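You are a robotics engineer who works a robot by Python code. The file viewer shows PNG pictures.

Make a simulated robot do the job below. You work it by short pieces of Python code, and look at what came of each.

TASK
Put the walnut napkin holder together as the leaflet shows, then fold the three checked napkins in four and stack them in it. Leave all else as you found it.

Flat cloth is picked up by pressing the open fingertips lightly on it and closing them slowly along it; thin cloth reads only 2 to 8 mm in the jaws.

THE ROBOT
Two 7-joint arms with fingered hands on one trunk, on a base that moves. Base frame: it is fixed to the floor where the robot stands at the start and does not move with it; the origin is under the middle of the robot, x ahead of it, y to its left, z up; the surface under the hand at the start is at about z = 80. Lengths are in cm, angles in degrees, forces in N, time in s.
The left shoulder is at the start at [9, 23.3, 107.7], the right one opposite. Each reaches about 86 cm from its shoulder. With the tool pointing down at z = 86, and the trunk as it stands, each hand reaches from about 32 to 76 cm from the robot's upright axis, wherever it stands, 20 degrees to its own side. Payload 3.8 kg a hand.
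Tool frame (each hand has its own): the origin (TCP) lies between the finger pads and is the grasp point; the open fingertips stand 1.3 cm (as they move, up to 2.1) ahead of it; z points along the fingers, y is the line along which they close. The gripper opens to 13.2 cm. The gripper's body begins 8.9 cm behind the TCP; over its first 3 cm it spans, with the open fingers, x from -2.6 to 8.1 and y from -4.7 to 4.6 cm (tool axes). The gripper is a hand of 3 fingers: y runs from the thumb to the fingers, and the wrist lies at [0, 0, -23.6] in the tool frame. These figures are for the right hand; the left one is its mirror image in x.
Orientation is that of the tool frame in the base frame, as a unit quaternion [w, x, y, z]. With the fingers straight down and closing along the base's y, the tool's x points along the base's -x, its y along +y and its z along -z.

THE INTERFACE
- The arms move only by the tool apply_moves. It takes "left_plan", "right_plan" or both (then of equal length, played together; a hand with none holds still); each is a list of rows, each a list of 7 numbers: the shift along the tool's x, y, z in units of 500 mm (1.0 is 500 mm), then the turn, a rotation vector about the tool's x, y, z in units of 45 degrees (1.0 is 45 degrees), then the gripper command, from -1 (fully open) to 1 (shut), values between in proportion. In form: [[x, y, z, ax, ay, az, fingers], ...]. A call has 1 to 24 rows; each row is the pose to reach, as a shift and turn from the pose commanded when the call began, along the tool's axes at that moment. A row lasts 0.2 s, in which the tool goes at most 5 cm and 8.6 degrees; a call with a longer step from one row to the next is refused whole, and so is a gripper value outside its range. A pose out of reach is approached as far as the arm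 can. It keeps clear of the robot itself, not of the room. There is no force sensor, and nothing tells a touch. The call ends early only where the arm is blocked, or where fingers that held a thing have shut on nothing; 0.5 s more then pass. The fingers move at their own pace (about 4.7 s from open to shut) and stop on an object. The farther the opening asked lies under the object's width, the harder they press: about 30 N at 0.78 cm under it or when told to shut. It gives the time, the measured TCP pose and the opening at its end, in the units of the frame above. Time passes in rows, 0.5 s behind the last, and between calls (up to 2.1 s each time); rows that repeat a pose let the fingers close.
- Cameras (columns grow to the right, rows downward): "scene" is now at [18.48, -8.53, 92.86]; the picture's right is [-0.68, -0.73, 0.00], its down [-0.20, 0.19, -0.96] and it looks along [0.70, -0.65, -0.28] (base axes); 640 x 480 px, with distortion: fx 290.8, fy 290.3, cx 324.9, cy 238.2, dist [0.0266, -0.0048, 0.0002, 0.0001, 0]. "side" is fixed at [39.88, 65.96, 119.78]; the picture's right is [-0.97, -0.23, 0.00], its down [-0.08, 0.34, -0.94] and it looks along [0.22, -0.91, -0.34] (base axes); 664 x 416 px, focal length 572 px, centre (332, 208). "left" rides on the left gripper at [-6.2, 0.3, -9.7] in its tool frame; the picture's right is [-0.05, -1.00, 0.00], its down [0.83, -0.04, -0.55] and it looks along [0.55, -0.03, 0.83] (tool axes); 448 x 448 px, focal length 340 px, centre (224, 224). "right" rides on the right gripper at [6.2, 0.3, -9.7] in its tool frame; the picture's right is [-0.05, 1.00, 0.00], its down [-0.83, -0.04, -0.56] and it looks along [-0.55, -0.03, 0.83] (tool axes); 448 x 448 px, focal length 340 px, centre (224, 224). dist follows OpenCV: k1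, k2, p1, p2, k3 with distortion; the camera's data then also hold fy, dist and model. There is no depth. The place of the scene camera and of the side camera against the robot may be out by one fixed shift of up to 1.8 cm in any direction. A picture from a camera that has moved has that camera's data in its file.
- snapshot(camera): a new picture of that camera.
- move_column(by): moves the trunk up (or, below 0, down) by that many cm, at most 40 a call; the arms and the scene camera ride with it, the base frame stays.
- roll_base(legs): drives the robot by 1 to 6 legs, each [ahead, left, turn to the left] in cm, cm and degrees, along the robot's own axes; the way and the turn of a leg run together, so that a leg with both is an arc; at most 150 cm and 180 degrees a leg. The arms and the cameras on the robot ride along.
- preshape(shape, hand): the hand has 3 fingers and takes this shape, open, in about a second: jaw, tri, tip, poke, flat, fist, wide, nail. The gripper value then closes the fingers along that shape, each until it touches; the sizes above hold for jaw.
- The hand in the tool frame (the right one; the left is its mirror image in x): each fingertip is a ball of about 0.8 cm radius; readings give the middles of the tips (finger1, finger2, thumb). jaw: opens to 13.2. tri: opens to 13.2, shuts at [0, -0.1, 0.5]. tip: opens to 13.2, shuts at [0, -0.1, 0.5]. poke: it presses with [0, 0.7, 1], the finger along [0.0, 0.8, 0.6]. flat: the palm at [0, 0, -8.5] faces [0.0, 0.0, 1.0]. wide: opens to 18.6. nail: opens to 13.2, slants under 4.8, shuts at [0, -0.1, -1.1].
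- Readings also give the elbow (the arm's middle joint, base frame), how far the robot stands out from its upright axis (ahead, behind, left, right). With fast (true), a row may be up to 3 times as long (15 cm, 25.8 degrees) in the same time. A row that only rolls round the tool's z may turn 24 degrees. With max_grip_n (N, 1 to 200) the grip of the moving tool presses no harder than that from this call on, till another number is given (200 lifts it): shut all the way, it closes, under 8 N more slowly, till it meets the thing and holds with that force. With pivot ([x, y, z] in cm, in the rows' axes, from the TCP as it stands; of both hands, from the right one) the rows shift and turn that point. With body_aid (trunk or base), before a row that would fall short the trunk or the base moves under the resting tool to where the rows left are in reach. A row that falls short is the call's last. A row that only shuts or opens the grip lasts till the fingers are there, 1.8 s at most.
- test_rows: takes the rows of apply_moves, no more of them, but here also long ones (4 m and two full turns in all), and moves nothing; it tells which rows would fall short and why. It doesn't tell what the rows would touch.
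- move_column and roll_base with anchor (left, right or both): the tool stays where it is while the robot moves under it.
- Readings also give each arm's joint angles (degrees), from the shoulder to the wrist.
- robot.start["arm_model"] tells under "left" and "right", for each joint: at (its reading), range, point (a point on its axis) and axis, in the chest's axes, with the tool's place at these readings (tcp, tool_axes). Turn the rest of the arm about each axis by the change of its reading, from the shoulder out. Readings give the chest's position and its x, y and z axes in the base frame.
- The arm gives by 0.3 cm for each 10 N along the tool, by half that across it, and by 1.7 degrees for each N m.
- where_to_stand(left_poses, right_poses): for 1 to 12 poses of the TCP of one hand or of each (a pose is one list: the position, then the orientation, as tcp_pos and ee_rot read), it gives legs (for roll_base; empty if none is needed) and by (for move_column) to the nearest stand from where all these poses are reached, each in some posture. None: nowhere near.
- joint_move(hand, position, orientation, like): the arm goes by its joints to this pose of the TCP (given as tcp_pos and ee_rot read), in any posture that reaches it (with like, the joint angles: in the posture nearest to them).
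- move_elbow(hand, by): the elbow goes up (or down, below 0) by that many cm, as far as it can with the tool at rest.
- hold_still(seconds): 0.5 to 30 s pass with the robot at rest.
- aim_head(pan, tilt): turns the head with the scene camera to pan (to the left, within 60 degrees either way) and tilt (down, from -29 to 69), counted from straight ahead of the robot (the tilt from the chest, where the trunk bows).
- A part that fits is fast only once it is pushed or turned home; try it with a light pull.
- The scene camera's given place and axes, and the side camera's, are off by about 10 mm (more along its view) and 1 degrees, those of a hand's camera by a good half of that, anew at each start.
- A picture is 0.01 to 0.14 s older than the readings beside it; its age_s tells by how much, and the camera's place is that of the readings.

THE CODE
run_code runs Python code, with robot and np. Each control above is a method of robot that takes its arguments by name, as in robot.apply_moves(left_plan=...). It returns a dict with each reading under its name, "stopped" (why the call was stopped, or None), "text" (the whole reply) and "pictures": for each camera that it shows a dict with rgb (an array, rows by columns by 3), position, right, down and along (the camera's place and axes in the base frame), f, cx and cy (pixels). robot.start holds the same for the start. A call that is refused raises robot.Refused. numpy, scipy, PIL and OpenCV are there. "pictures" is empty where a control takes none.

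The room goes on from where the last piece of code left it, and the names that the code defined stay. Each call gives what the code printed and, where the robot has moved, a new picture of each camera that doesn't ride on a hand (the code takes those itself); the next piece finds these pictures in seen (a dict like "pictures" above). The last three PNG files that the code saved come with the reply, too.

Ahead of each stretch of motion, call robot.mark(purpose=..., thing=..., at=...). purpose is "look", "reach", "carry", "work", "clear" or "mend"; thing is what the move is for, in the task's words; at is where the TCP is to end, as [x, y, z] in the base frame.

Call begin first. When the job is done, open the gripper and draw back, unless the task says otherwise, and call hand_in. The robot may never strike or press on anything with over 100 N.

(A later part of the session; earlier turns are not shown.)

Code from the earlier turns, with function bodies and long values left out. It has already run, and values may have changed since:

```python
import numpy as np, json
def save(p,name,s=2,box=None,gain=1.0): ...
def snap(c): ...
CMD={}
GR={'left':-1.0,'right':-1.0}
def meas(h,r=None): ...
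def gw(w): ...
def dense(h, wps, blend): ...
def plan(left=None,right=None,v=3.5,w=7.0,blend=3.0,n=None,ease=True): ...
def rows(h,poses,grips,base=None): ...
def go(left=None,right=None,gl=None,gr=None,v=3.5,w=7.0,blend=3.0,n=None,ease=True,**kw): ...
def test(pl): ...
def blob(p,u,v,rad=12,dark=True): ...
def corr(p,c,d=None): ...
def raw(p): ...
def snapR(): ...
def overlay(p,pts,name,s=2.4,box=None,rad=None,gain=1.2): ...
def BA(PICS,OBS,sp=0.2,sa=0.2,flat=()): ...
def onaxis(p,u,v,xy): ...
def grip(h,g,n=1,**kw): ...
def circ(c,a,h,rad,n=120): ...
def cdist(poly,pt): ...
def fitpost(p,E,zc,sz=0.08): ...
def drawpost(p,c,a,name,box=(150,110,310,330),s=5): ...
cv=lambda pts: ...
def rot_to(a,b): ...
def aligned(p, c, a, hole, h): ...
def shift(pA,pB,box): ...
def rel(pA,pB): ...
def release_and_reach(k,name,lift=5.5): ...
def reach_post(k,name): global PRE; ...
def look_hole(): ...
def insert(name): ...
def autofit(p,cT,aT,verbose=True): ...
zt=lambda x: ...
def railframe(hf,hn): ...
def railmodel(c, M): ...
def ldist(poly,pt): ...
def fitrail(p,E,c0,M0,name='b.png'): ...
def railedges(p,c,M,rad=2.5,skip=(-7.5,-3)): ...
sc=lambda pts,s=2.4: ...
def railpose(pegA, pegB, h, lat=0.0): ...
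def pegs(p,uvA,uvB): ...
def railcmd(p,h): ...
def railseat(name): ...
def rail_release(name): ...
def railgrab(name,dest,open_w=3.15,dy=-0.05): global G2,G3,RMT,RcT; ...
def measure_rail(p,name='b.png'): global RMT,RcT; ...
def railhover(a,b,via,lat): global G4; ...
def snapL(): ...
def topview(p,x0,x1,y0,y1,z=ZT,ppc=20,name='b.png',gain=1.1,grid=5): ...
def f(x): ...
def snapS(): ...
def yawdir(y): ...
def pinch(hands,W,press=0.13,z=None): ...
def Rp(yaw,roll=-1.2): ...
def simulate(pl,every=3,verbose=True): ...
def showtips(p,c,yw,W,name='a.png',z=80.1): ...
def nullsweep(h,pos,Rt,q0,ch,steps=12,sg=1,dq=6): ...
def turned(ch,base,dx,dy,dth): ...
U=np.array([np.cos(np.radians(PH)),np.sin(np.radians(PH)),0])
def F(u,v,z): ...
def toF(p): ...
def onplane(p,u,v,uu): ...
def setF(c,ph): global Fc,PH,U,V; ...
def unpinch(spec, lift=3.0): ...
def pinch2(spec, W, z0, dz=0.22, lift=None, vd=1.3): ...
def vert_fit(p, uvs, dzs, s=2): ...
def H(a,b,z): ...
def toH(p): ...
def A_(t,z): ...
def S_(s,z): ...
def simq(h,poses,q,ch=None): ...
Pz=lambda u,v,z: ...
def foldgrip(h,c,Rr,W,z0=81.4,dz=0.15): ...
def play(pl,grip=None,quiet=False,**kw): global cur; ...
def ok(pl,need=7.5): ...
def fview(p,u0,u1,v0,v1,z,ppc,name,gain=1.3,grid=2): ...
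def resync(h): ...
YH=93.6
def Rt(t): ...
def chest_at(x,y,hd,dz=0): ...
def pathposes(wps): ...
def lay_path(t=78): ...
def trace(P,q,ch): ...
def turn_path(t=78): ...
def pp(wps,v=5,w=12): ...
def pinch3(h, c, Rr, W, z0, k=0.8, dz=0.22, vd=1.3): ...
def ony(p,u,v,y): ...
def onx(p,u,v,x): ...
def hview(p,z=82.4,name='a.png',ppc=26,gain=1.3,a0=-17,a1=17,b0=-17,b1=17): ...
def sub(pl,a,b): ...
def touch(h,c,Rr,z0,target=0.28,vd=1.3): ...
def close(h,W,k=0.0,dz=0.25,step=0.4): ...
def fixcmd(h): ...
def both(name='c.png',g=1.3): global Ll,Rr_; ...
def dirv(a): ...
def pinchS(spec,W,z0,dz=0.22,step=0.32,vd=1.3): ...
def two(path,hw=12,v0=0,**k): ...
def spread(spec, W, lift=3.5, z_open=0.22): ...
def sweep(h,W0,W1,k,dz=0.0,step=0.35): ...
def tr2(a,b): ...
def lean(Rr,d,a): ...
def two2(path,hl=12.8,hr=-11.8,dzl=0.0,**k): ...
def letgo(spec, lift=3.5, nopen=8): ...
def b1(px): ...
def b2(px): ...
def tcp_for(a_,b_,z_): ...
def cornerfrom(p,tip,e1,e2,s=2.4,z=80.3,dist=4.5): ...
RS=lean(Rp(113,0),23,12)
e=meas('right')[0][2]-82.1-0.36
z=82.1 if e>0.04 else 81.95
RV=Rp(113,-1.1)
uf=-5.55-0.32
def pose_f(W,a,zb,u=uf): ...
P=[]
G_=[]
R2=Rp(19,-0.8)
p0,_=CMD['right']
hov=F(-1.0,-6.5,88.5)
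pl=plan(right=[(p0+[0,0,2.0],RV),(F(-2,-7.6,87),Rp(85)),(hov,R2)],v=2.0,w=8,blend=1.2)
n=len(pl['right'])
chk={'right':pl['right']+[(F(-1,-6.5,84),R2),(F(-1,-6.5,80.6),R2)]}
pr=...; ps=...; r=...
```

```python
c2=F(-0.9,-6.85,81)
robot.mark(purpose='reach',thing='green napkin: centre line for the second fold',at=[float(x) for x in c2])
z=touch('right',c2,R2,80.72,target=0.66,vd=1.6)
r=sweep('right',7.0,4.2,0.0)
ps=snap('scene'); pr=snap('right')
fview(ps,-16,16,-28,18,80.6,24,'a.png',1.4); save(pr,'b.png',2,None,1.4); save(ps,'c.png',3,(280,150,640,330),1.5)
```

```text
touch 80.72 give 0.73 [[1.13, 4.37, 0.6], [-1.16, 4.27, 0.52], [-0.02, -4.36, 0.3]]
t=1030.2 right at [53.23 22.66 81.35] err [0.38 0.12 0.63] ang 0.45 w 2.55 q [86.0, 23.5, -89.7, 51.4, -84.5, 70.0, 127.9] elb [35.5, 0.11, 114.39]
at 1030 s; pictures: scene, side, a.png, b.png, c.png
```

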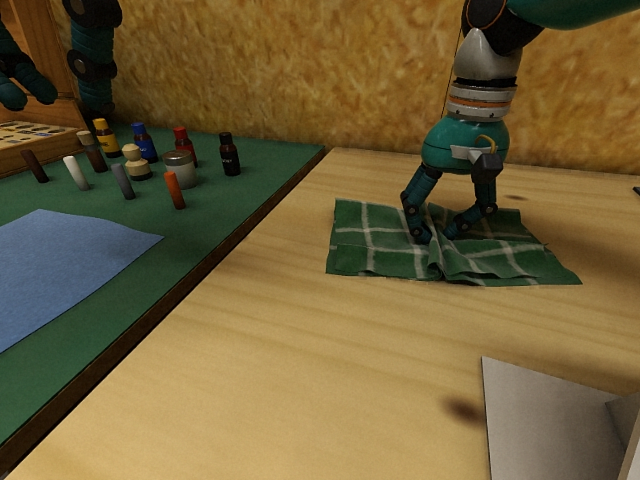

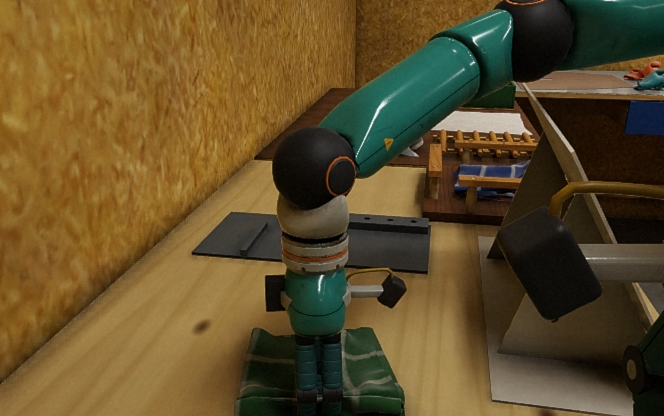

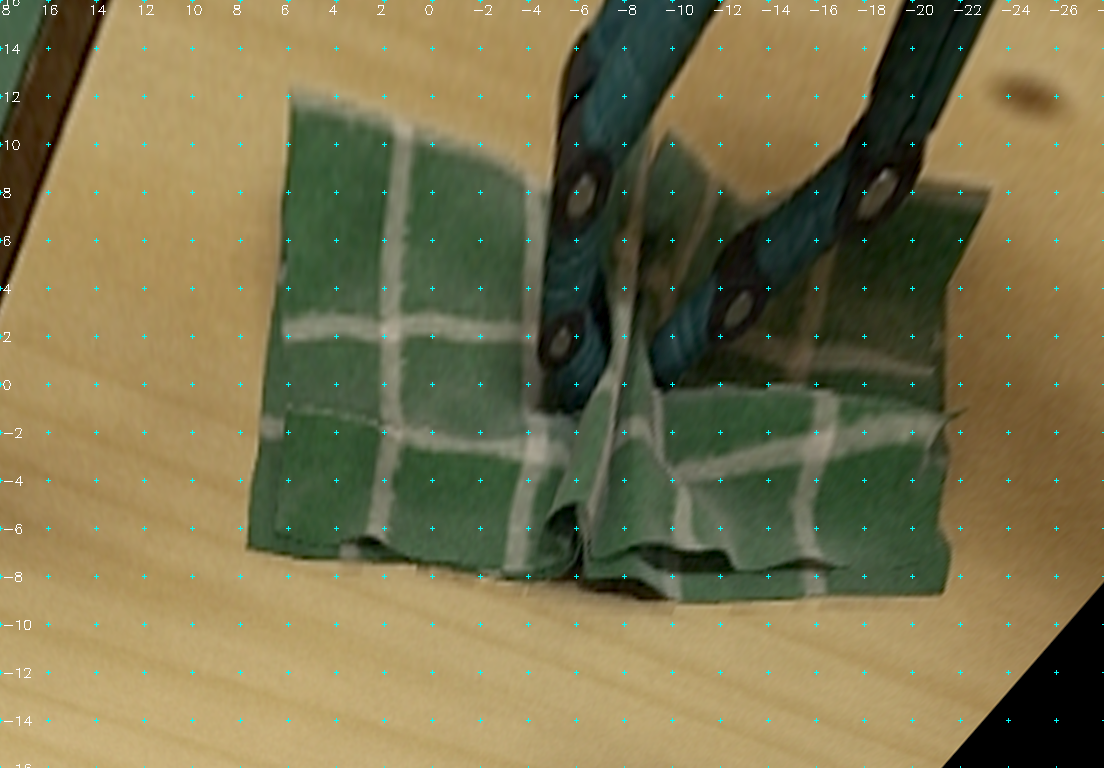

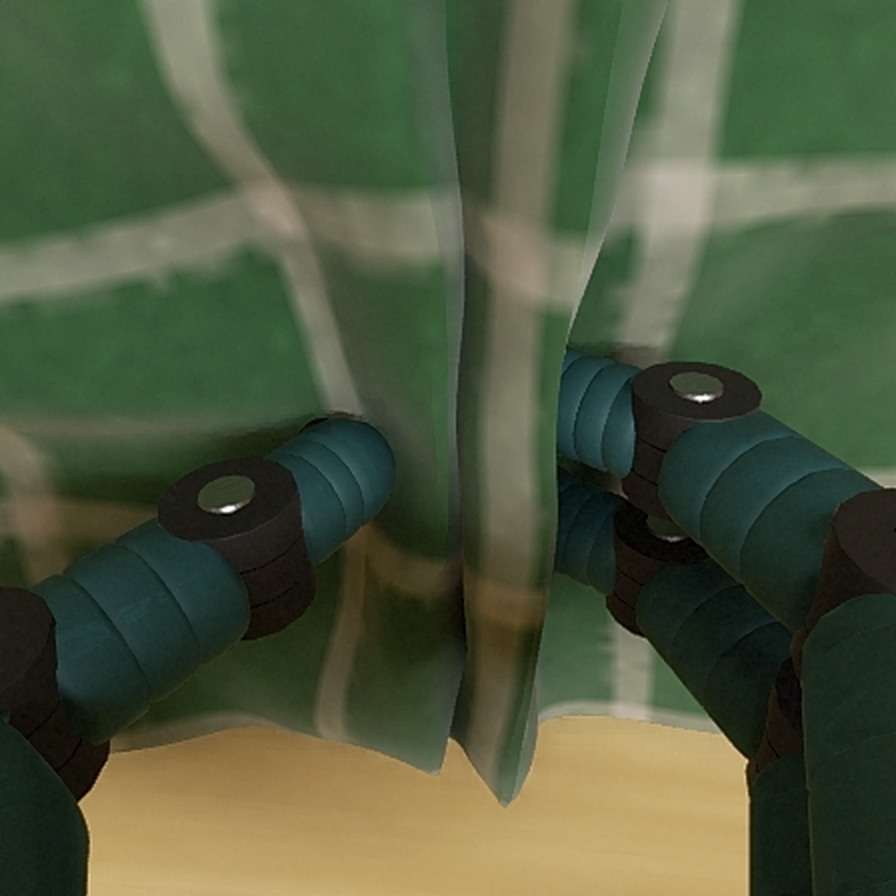

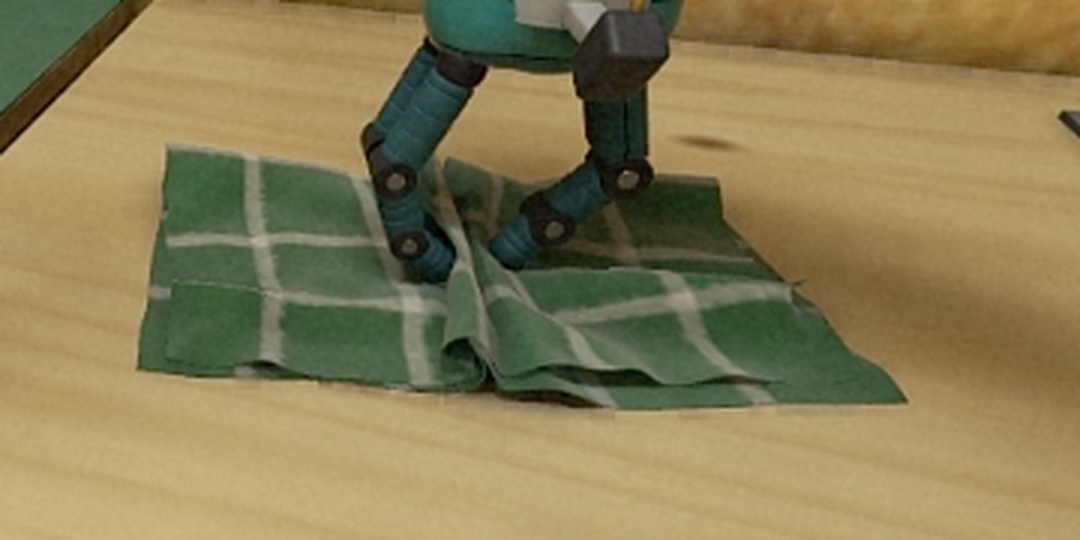

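```python
r=close('right',3.0,0.0,dz=0.1)
w=r['right_gripper_width']; print(w)
pr=snap('right'); save(pr,'a.png',2,None,1.4)
if w>0.45:
    p,Rr=CMD['right']
    robot.mark(purpose='work',thing='green napkin: second fold, lift by the centre line',at=[float(p[0]),float(p[1]),100.0])
    r=play(plan(right=[(np.r_[p[:2],88.0],Rr)],v=1.6))
    ps=snap('scene'); pr=snap('right'); save(pr,'b.png',2,None,1.4); save(ps,'c.png',3,(280,130,640,330),1.5)
```

```text
t=1032.4 right at [53.26 22.61 81.27] err [0.41 0.07 0.65] ang 0.4 w 1.15 q [85.9, 23.4, -89.7, 51.1, -84.5, 70.0, 127.7] elb [35.5, 0.11, 114.39]
[[1.18, 0.92, 0.36], [-1.26, 0.91, 0.26], [-0.01, -0.51, 0.02]]
1.15
t=1034.1 right at [53.14 22.55 88.41] err [0.29 0.01 0.41] ang 0.3 w 0.72 q [91.8, 28.7, -87.8, 58.8, -82.2, 75.4, 131.0] elb [36.19, -1.49, 118.69]
at 1034 s; pictures: scene, side, a.png, b.png, c.png
```

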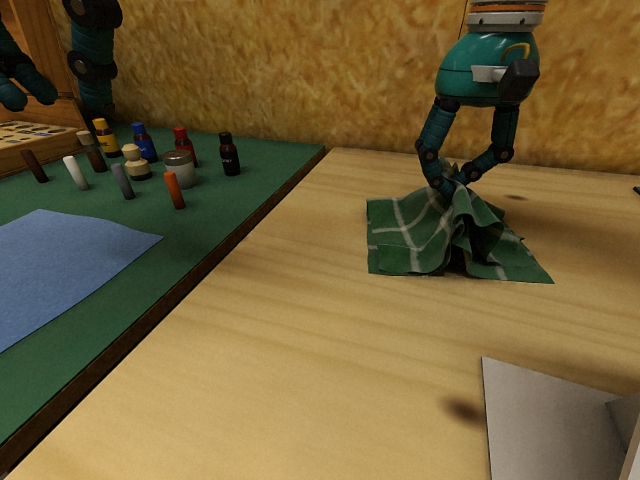

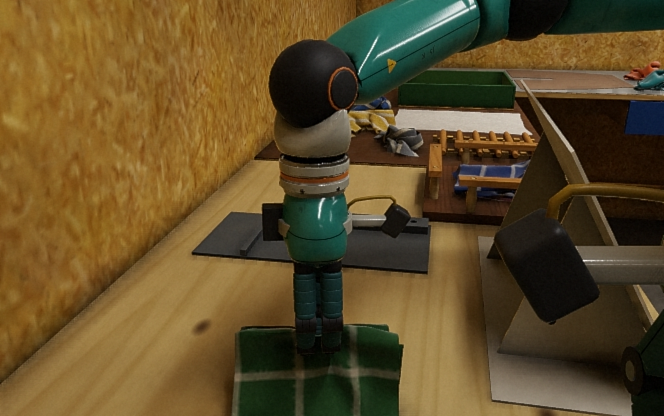

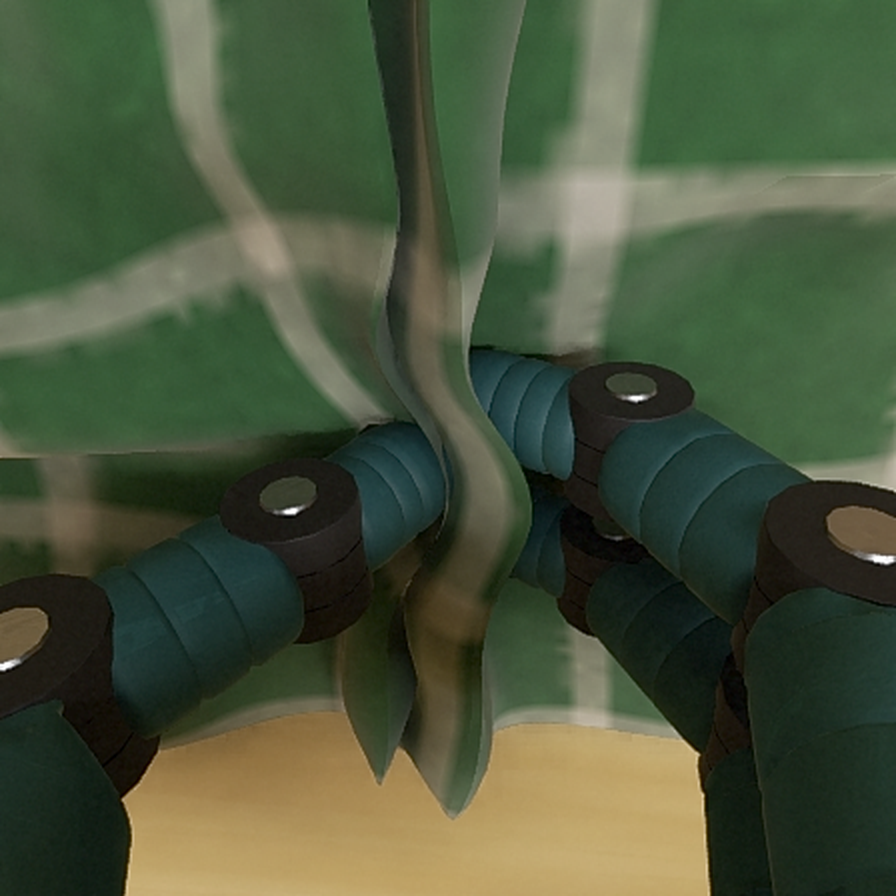

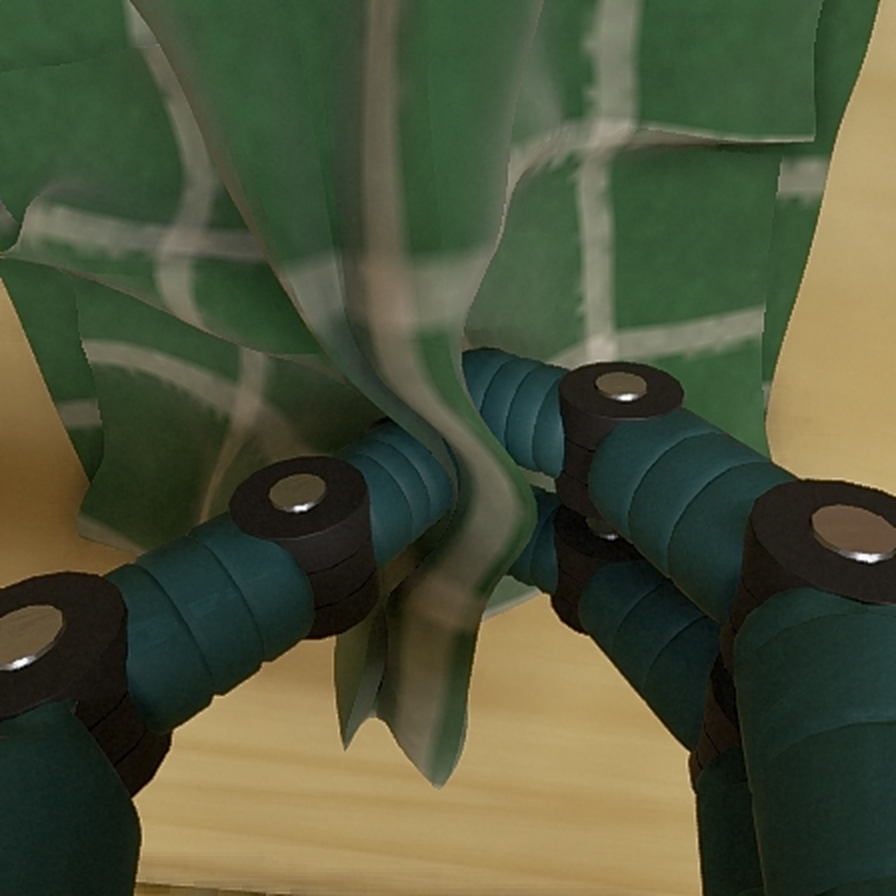

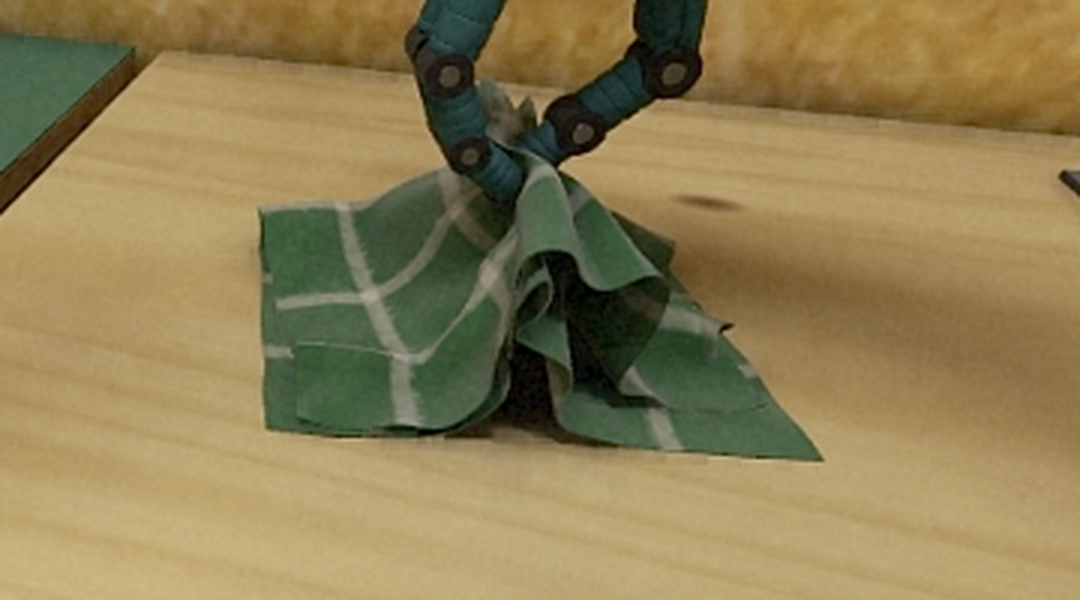

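```python
p,Rr=CMD['right']
pl=plan(right=[(np.array([52.4,22.0,95.0]),Rr),(np.array([51.5,20.5,100.0]),Rr)],v=2.2)
if ok(pl,5.5):
    r=play(pl)
    ps=snap('scene'); pr=snap('right'); pd=snap('side'); save(pr,'b.png',2,None,1.4); save(ps,'c.png',3,(330,30,640,290),1.6); save(pd,'a.png',3,(200,170,480,416),1.5)
```

```text
right end q [101.  38. -84.  70. -77.  85. 135.] elbow [ 36.  -5. 125.] wrist [ 52.  20. 124.] min clear [11.8 12.7 21.2] margin 30 ik err 0.01
t=1036.4 right at [ 51.79  20.52 100.35] err [0.29 0.02 0.35] ang 0.28 w 0.7 q [101.7, 38.5, -85.5, 69.6, -76.0, 84.0, 134.4] elb [36.0, -5.19, 126.01]
at 1037 s; pictures: scene, side, b.png, c.png, a.png
```

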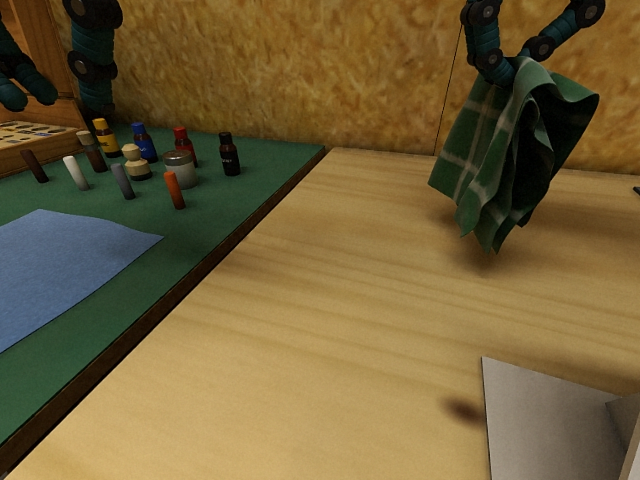

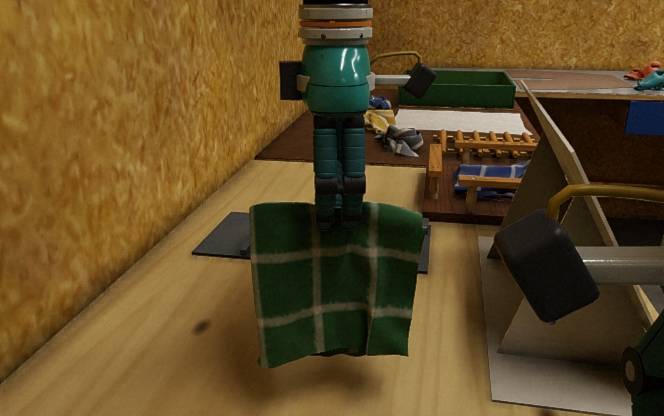

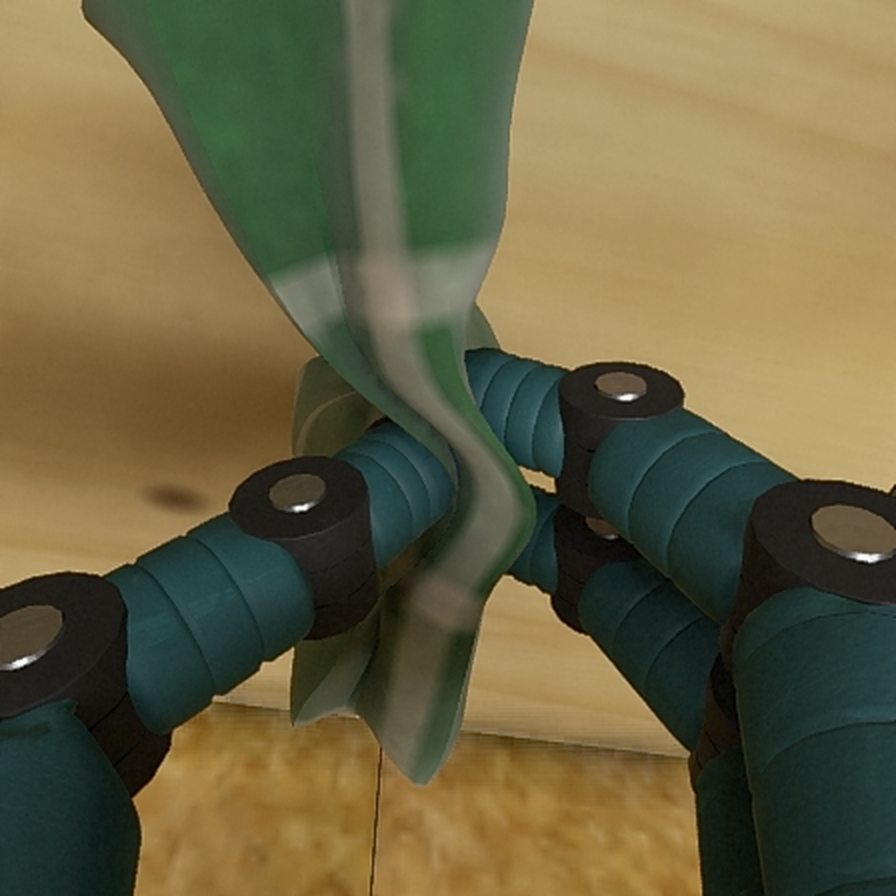

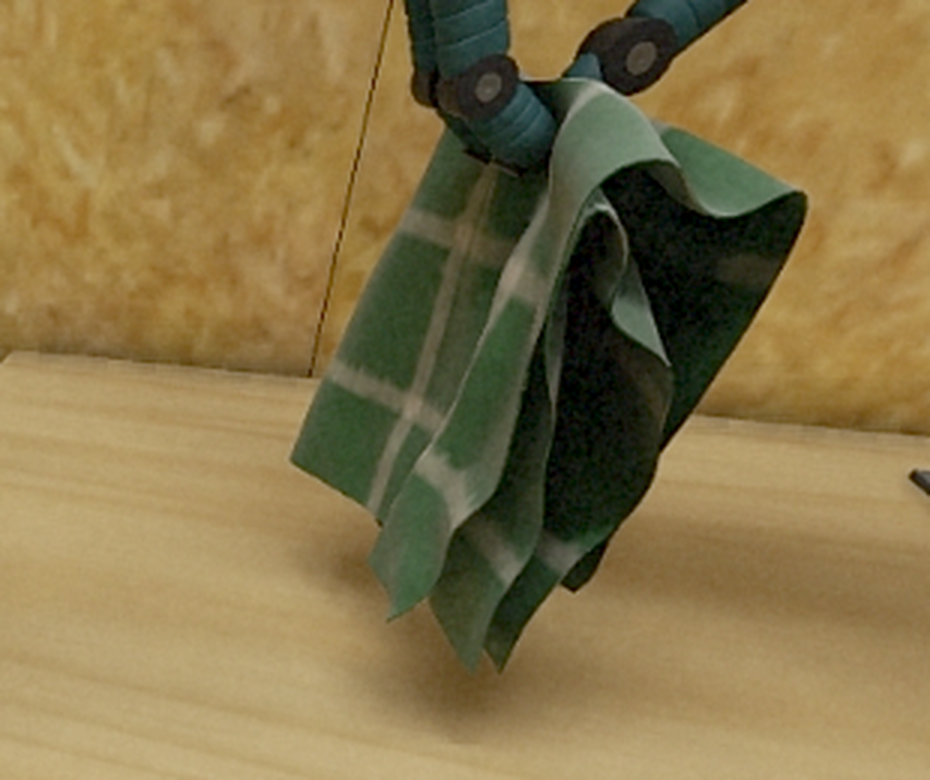

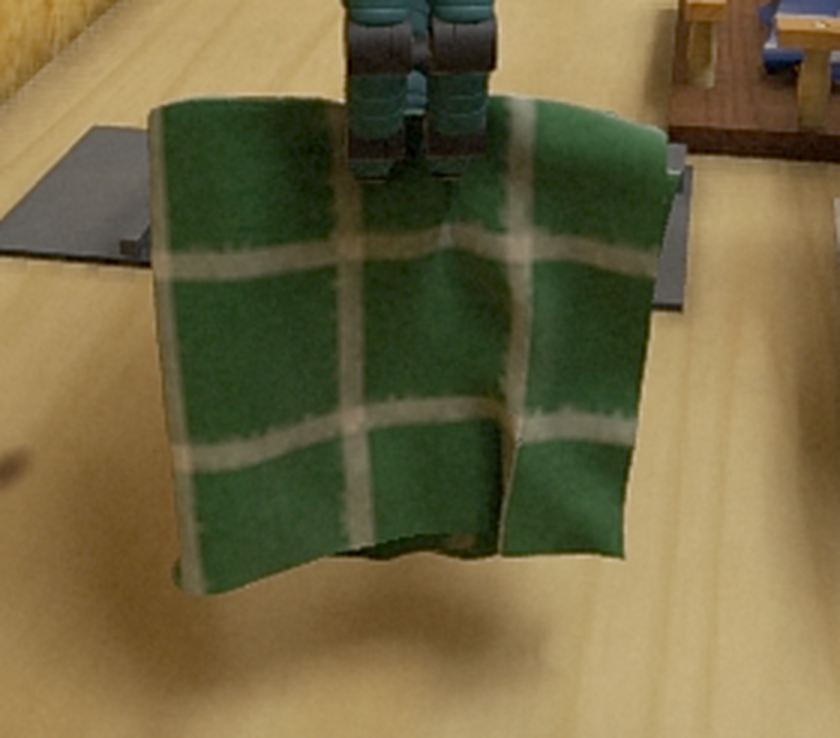

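```python
RH0=Rp(YH,0)
pl=plan(right=[(np.array([49.5,8,106.]),Rp(32)),(np.array([49,-15,109.]),Rp(60)),(np.array([42,-36,108.5]),Rp(87)),(H(8.0,-0.3,106.0),RH0),(H(8.0,-0.3,103.0),RH0)],v=3.4,w=6,blend=4); print(len(pl['right']))
if ok(pl,5.5):
    robot.mark(purpose='carry',thing='green napkin to the holder',at=[float(x) for x in H(-5.5,-0.3,86.6)])
    r=play(pl)
    pr=snap('right'); pd=snap('side'); save(pr,'b.png',2,None,1.6); save(pd,'a.png',5,(380,60,600,240),1.7)
```

```text
23
right end q [ 81. 109. -91.  66. -68.  84. -19.] elbow [ 14. -35. 129.] wrist [ 42. -46. 127.] min clear [17.7 19.5 14. ] margin 20 ik err 0.0
t=1041.8 right at [ 41.86 -45.87 103.2 ] err [ 0.36 -0.07  0.2 ] ang 0.26 w 0.7 q [76.4, 108.7, -85.1, 64.9, -67.8, 84.5, -18.8] elb [13.89, -35.3, 128.5]
at 1042 s; pictures: scene, side, b.png, a.png
```

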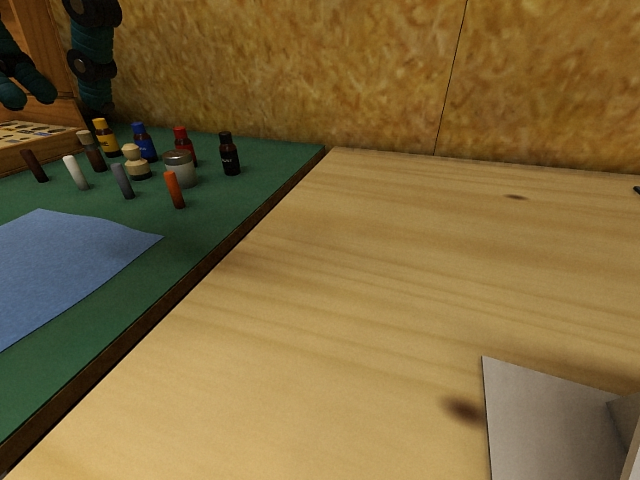

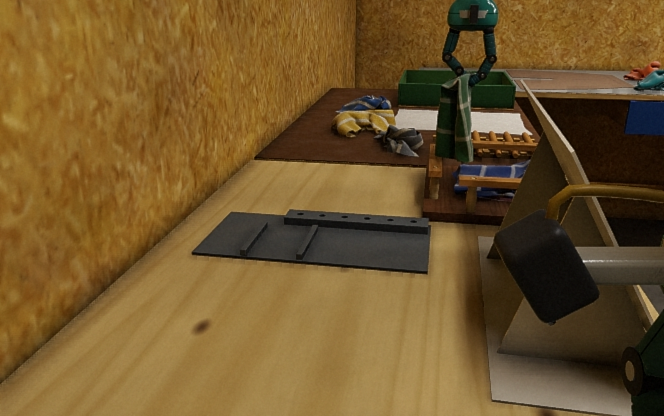

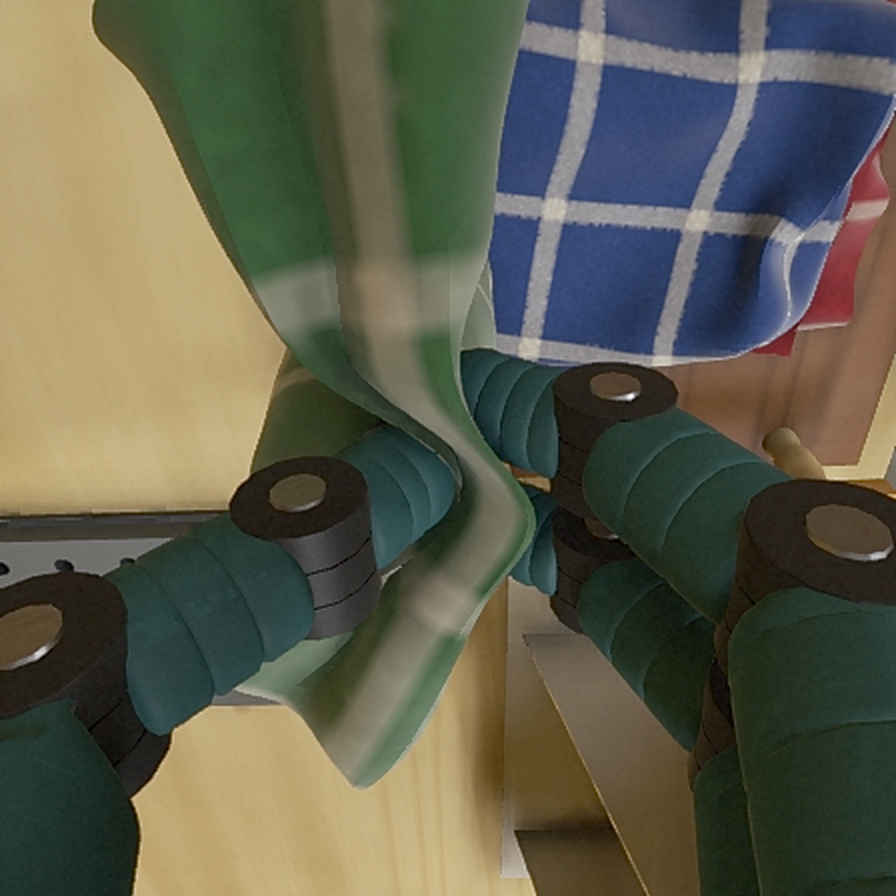

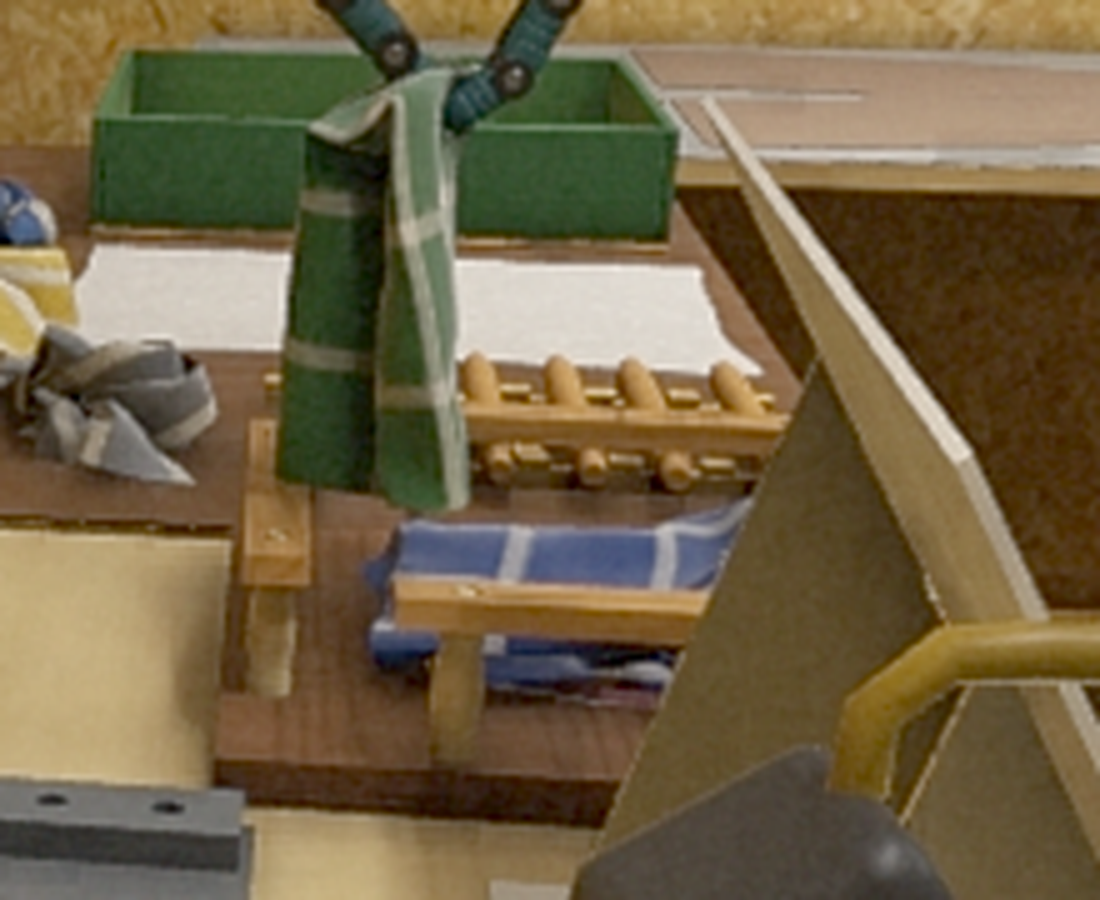

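```python
path=[(5.4,102.4,0),(5.3,100.4,0),(7.0,99.4,0),(6.8,97.8,0),(5.4,95.7,4),(2.4,92.6,10),(-1.2,89.5,16),(-4.0,87.3,20),(-5.5,86.4,20)]
pl=plan(right=[(H(a,-0.3,z),Rp(YH,ro)) for a,z,ro in path],v=1.5,w=4,blend=0.8); print(len(pl['right']))
if ok(pl,5.5):
    robot.mark(purpose='carry',thing='green napkin onto the stack in the holder',at=[float(x) for x in H(-5.5,-0.3,86.4)])
    r=play(pl)
    pr=snap('right'); pd=snap('side'); save(pr,'b.png',2,None,1.6); save(pd,'a.png',5,(380,60,600,240),1.7)
```

```text
18
right end q [  73.  128. -126.   97.  -37.   24.  -49.] elbow [  3. -36. 130.] wrist [ 20. -47. 109.] min clear [28.  23.9 22.1] margin 19 ik err 0.01
t=1047.4 right at [ 28.14 -46.7   86.74] err [ 0.11 -0.06  0.34] ang 0.3 w 0.68 q [77.1, 128.6, -127.8, 96.4, -41.1, 26.2, -45.6] elb [2.01, -36.29, 130.08]
at 1048 s; pictures: scene, side, b.png, a.png
```

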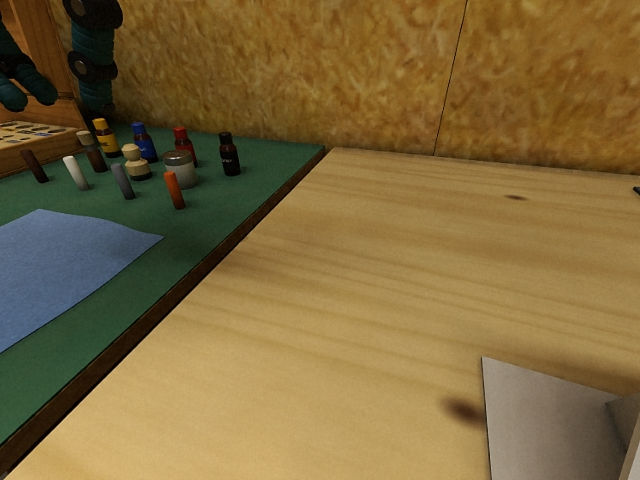

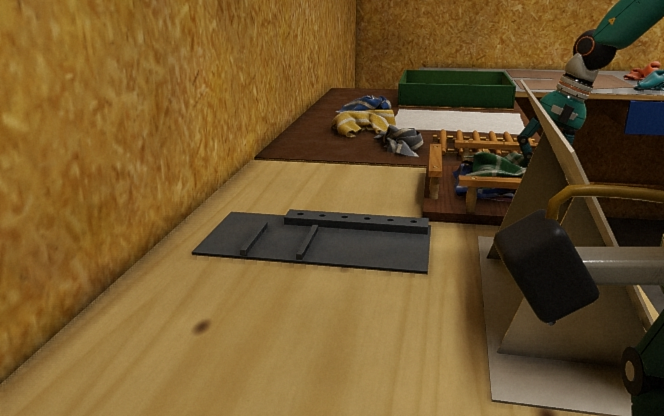

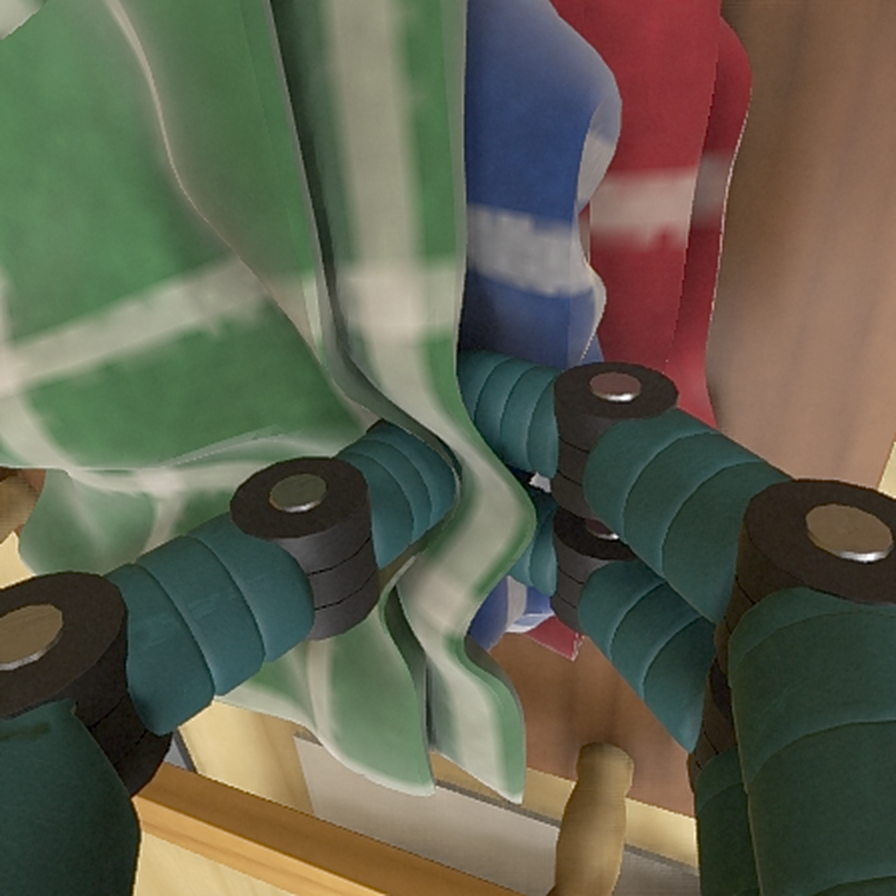

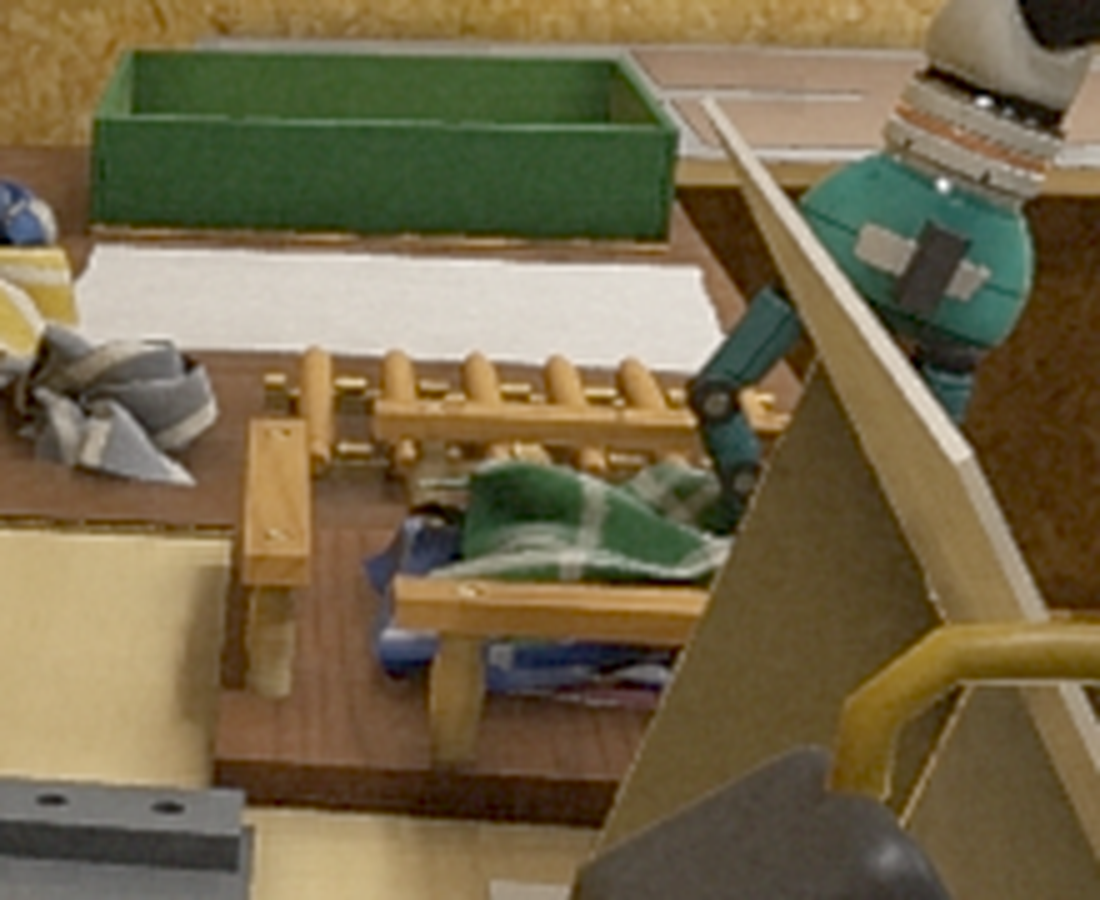

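```python
R20=Rp(YH,20)
seq=[(-5.6,86.3,1.3),(-5.9,86.3,1.8),(-6.5,86.4,2.3),(-7.4,86.5,2.6),(-8.5,86.6,2.6),(-9.6,86.7,2.6),(-10.6,86.9,2.6),(-11.3,87.6,2.6)]
P=[(H(a,-0.3,z),R20) for a,z,w in seq]; G_=[gw(w) for a,z,w in seq]
old=CMD['right']; CMD['right']=P[-1]
up=plan(right=[(H(-11.3,-0.5,91.5),Rp(YH,16)),(H(-6,-3,99),Rp(YH,6)),(H(1,-5,104),Rp(YH,0))],v=3.0,blend=3)['right']; CMD['right']=old
pl={'right':P+up}; G_+= [gw(2.6)]*2+[gw(9.0)]*(len(up)-2); print(len(G_))
if ok(pl,5.5):
    robot.mark(purpose='clear',thing='green napkin',at=[float(x) for x in H(1,-5,104)])
    r=play(pl,{'right':G_})
    pr=snap('right'); pd=snap('side'); save(pr,'b.png',2,None,1.3); hview(pr,86.0,'c.png'); save(pd,'a.png',5,(380,60,600,240),1.7)
```

```text
17
right end q [ 58. 118. -77.  66. -59.  81. -30.] elbow [  9. -36. 131.] wrist [ 35. -51. 128.] min clear [29.7 25.6 21.9] margin 9 ik err 0.01
t=1052.1 right at [ 35.04 -50.99 104.27] err [ 0.23 -0.06  0.27] ang 0.16 w 8.75 q [55.5, 117.6, -74.8, 65.0, -58.5, 81.2, -29.9] elb [9.5, -35.6, 130.9]
at 1052 s; pictures: scene, side, b.png, c.png, a.png
```

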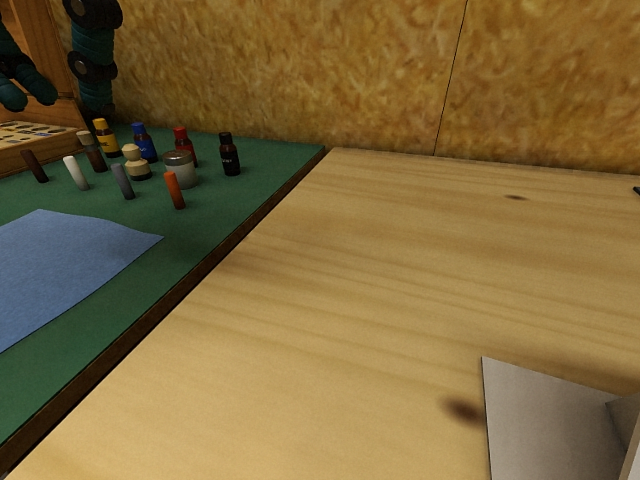

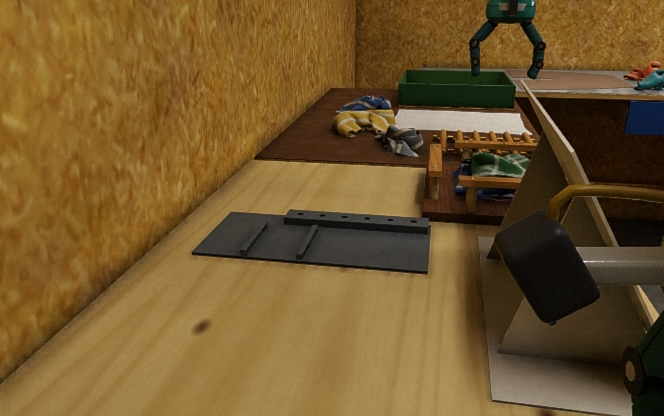

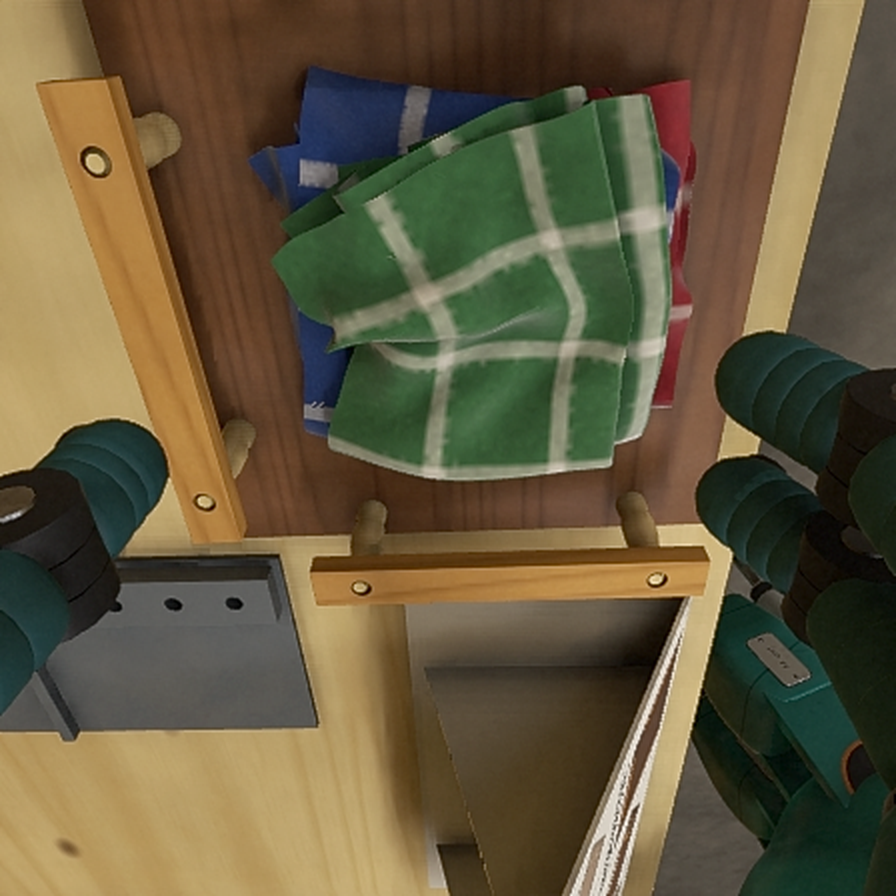

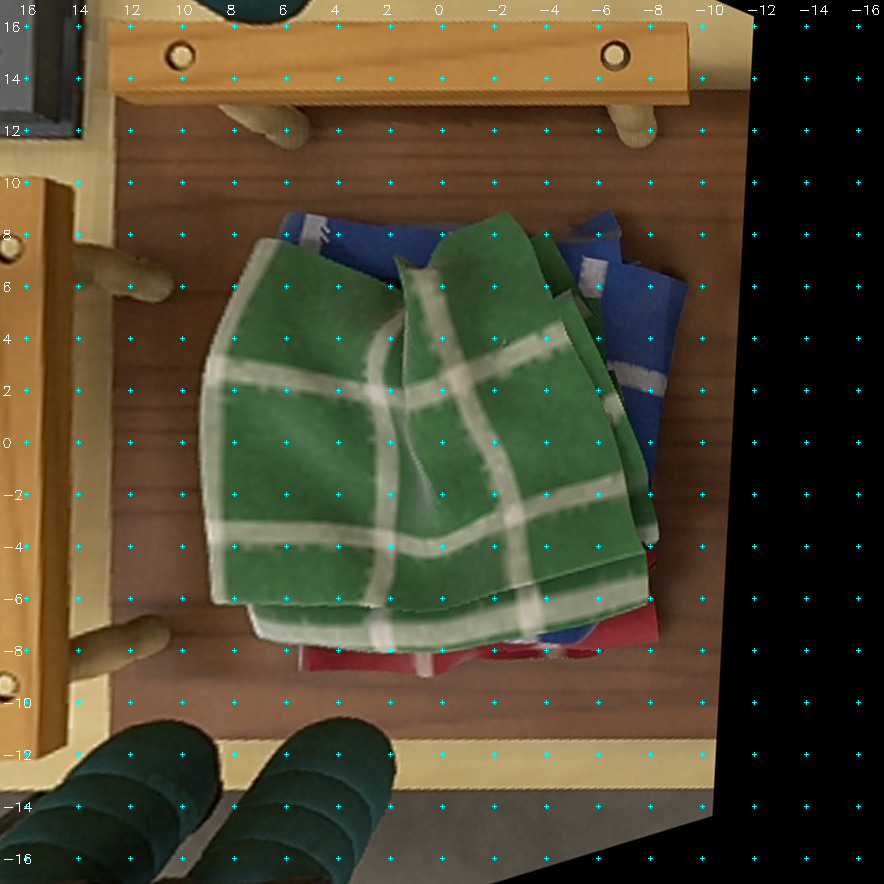

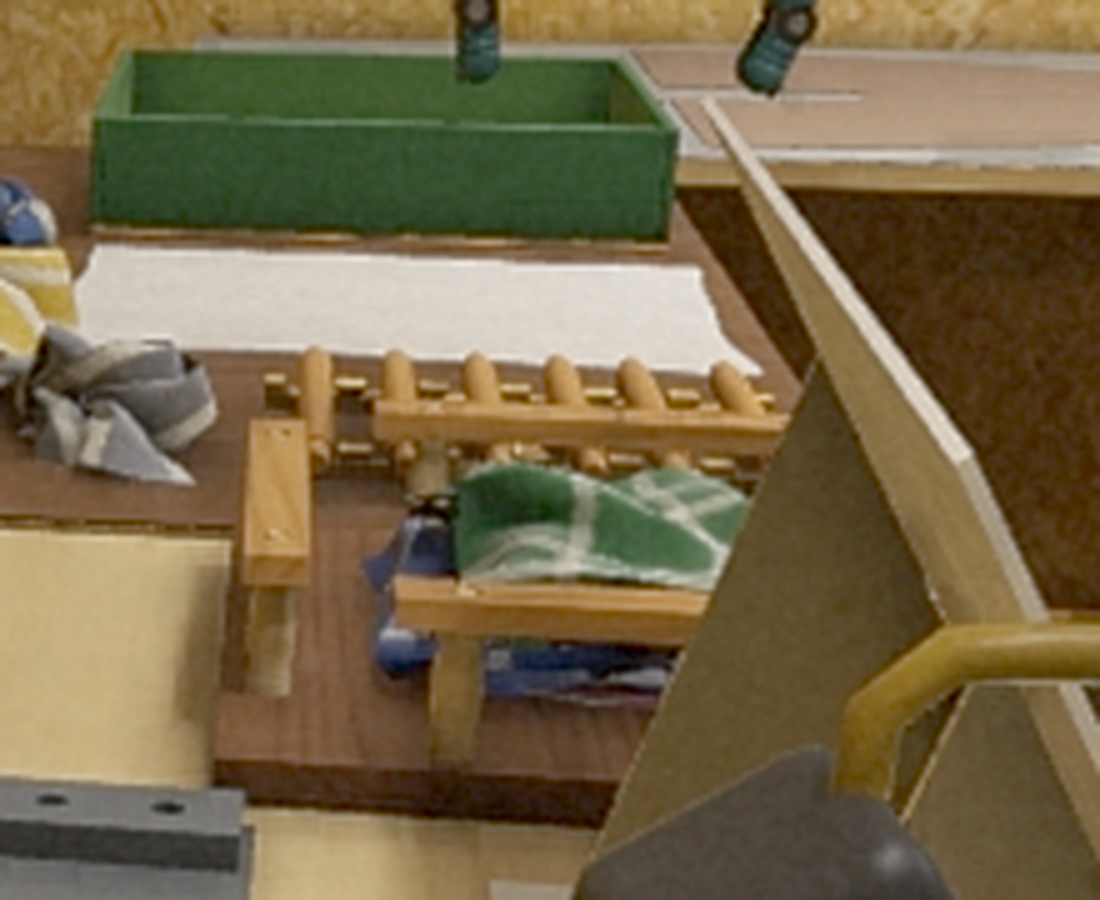

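```python
acc=np.mean([snap('right')['rgb'].astype(float) for i in range(6)],0)
pr=snap('right'); pa=dict(pr); pa['rgb']=acc.astype(np.uint8)
save(pa,'a.png',9,(115,30,245,150),1.6); save(pa,'b.png',4.5,(115,25,360,250),1.4)
acc=np.mean([snap('side')['rgb'].astype(float) for i in range(8)],0); pd=snap('side'); pda=dict(pd); pda['rgb']=acc.astype(np.uint8)
save(pda,'c.png',11,(440,135,545,215),1.8)
```

```text
at 1052 s; pictures: a.png, b.png, c.png
```

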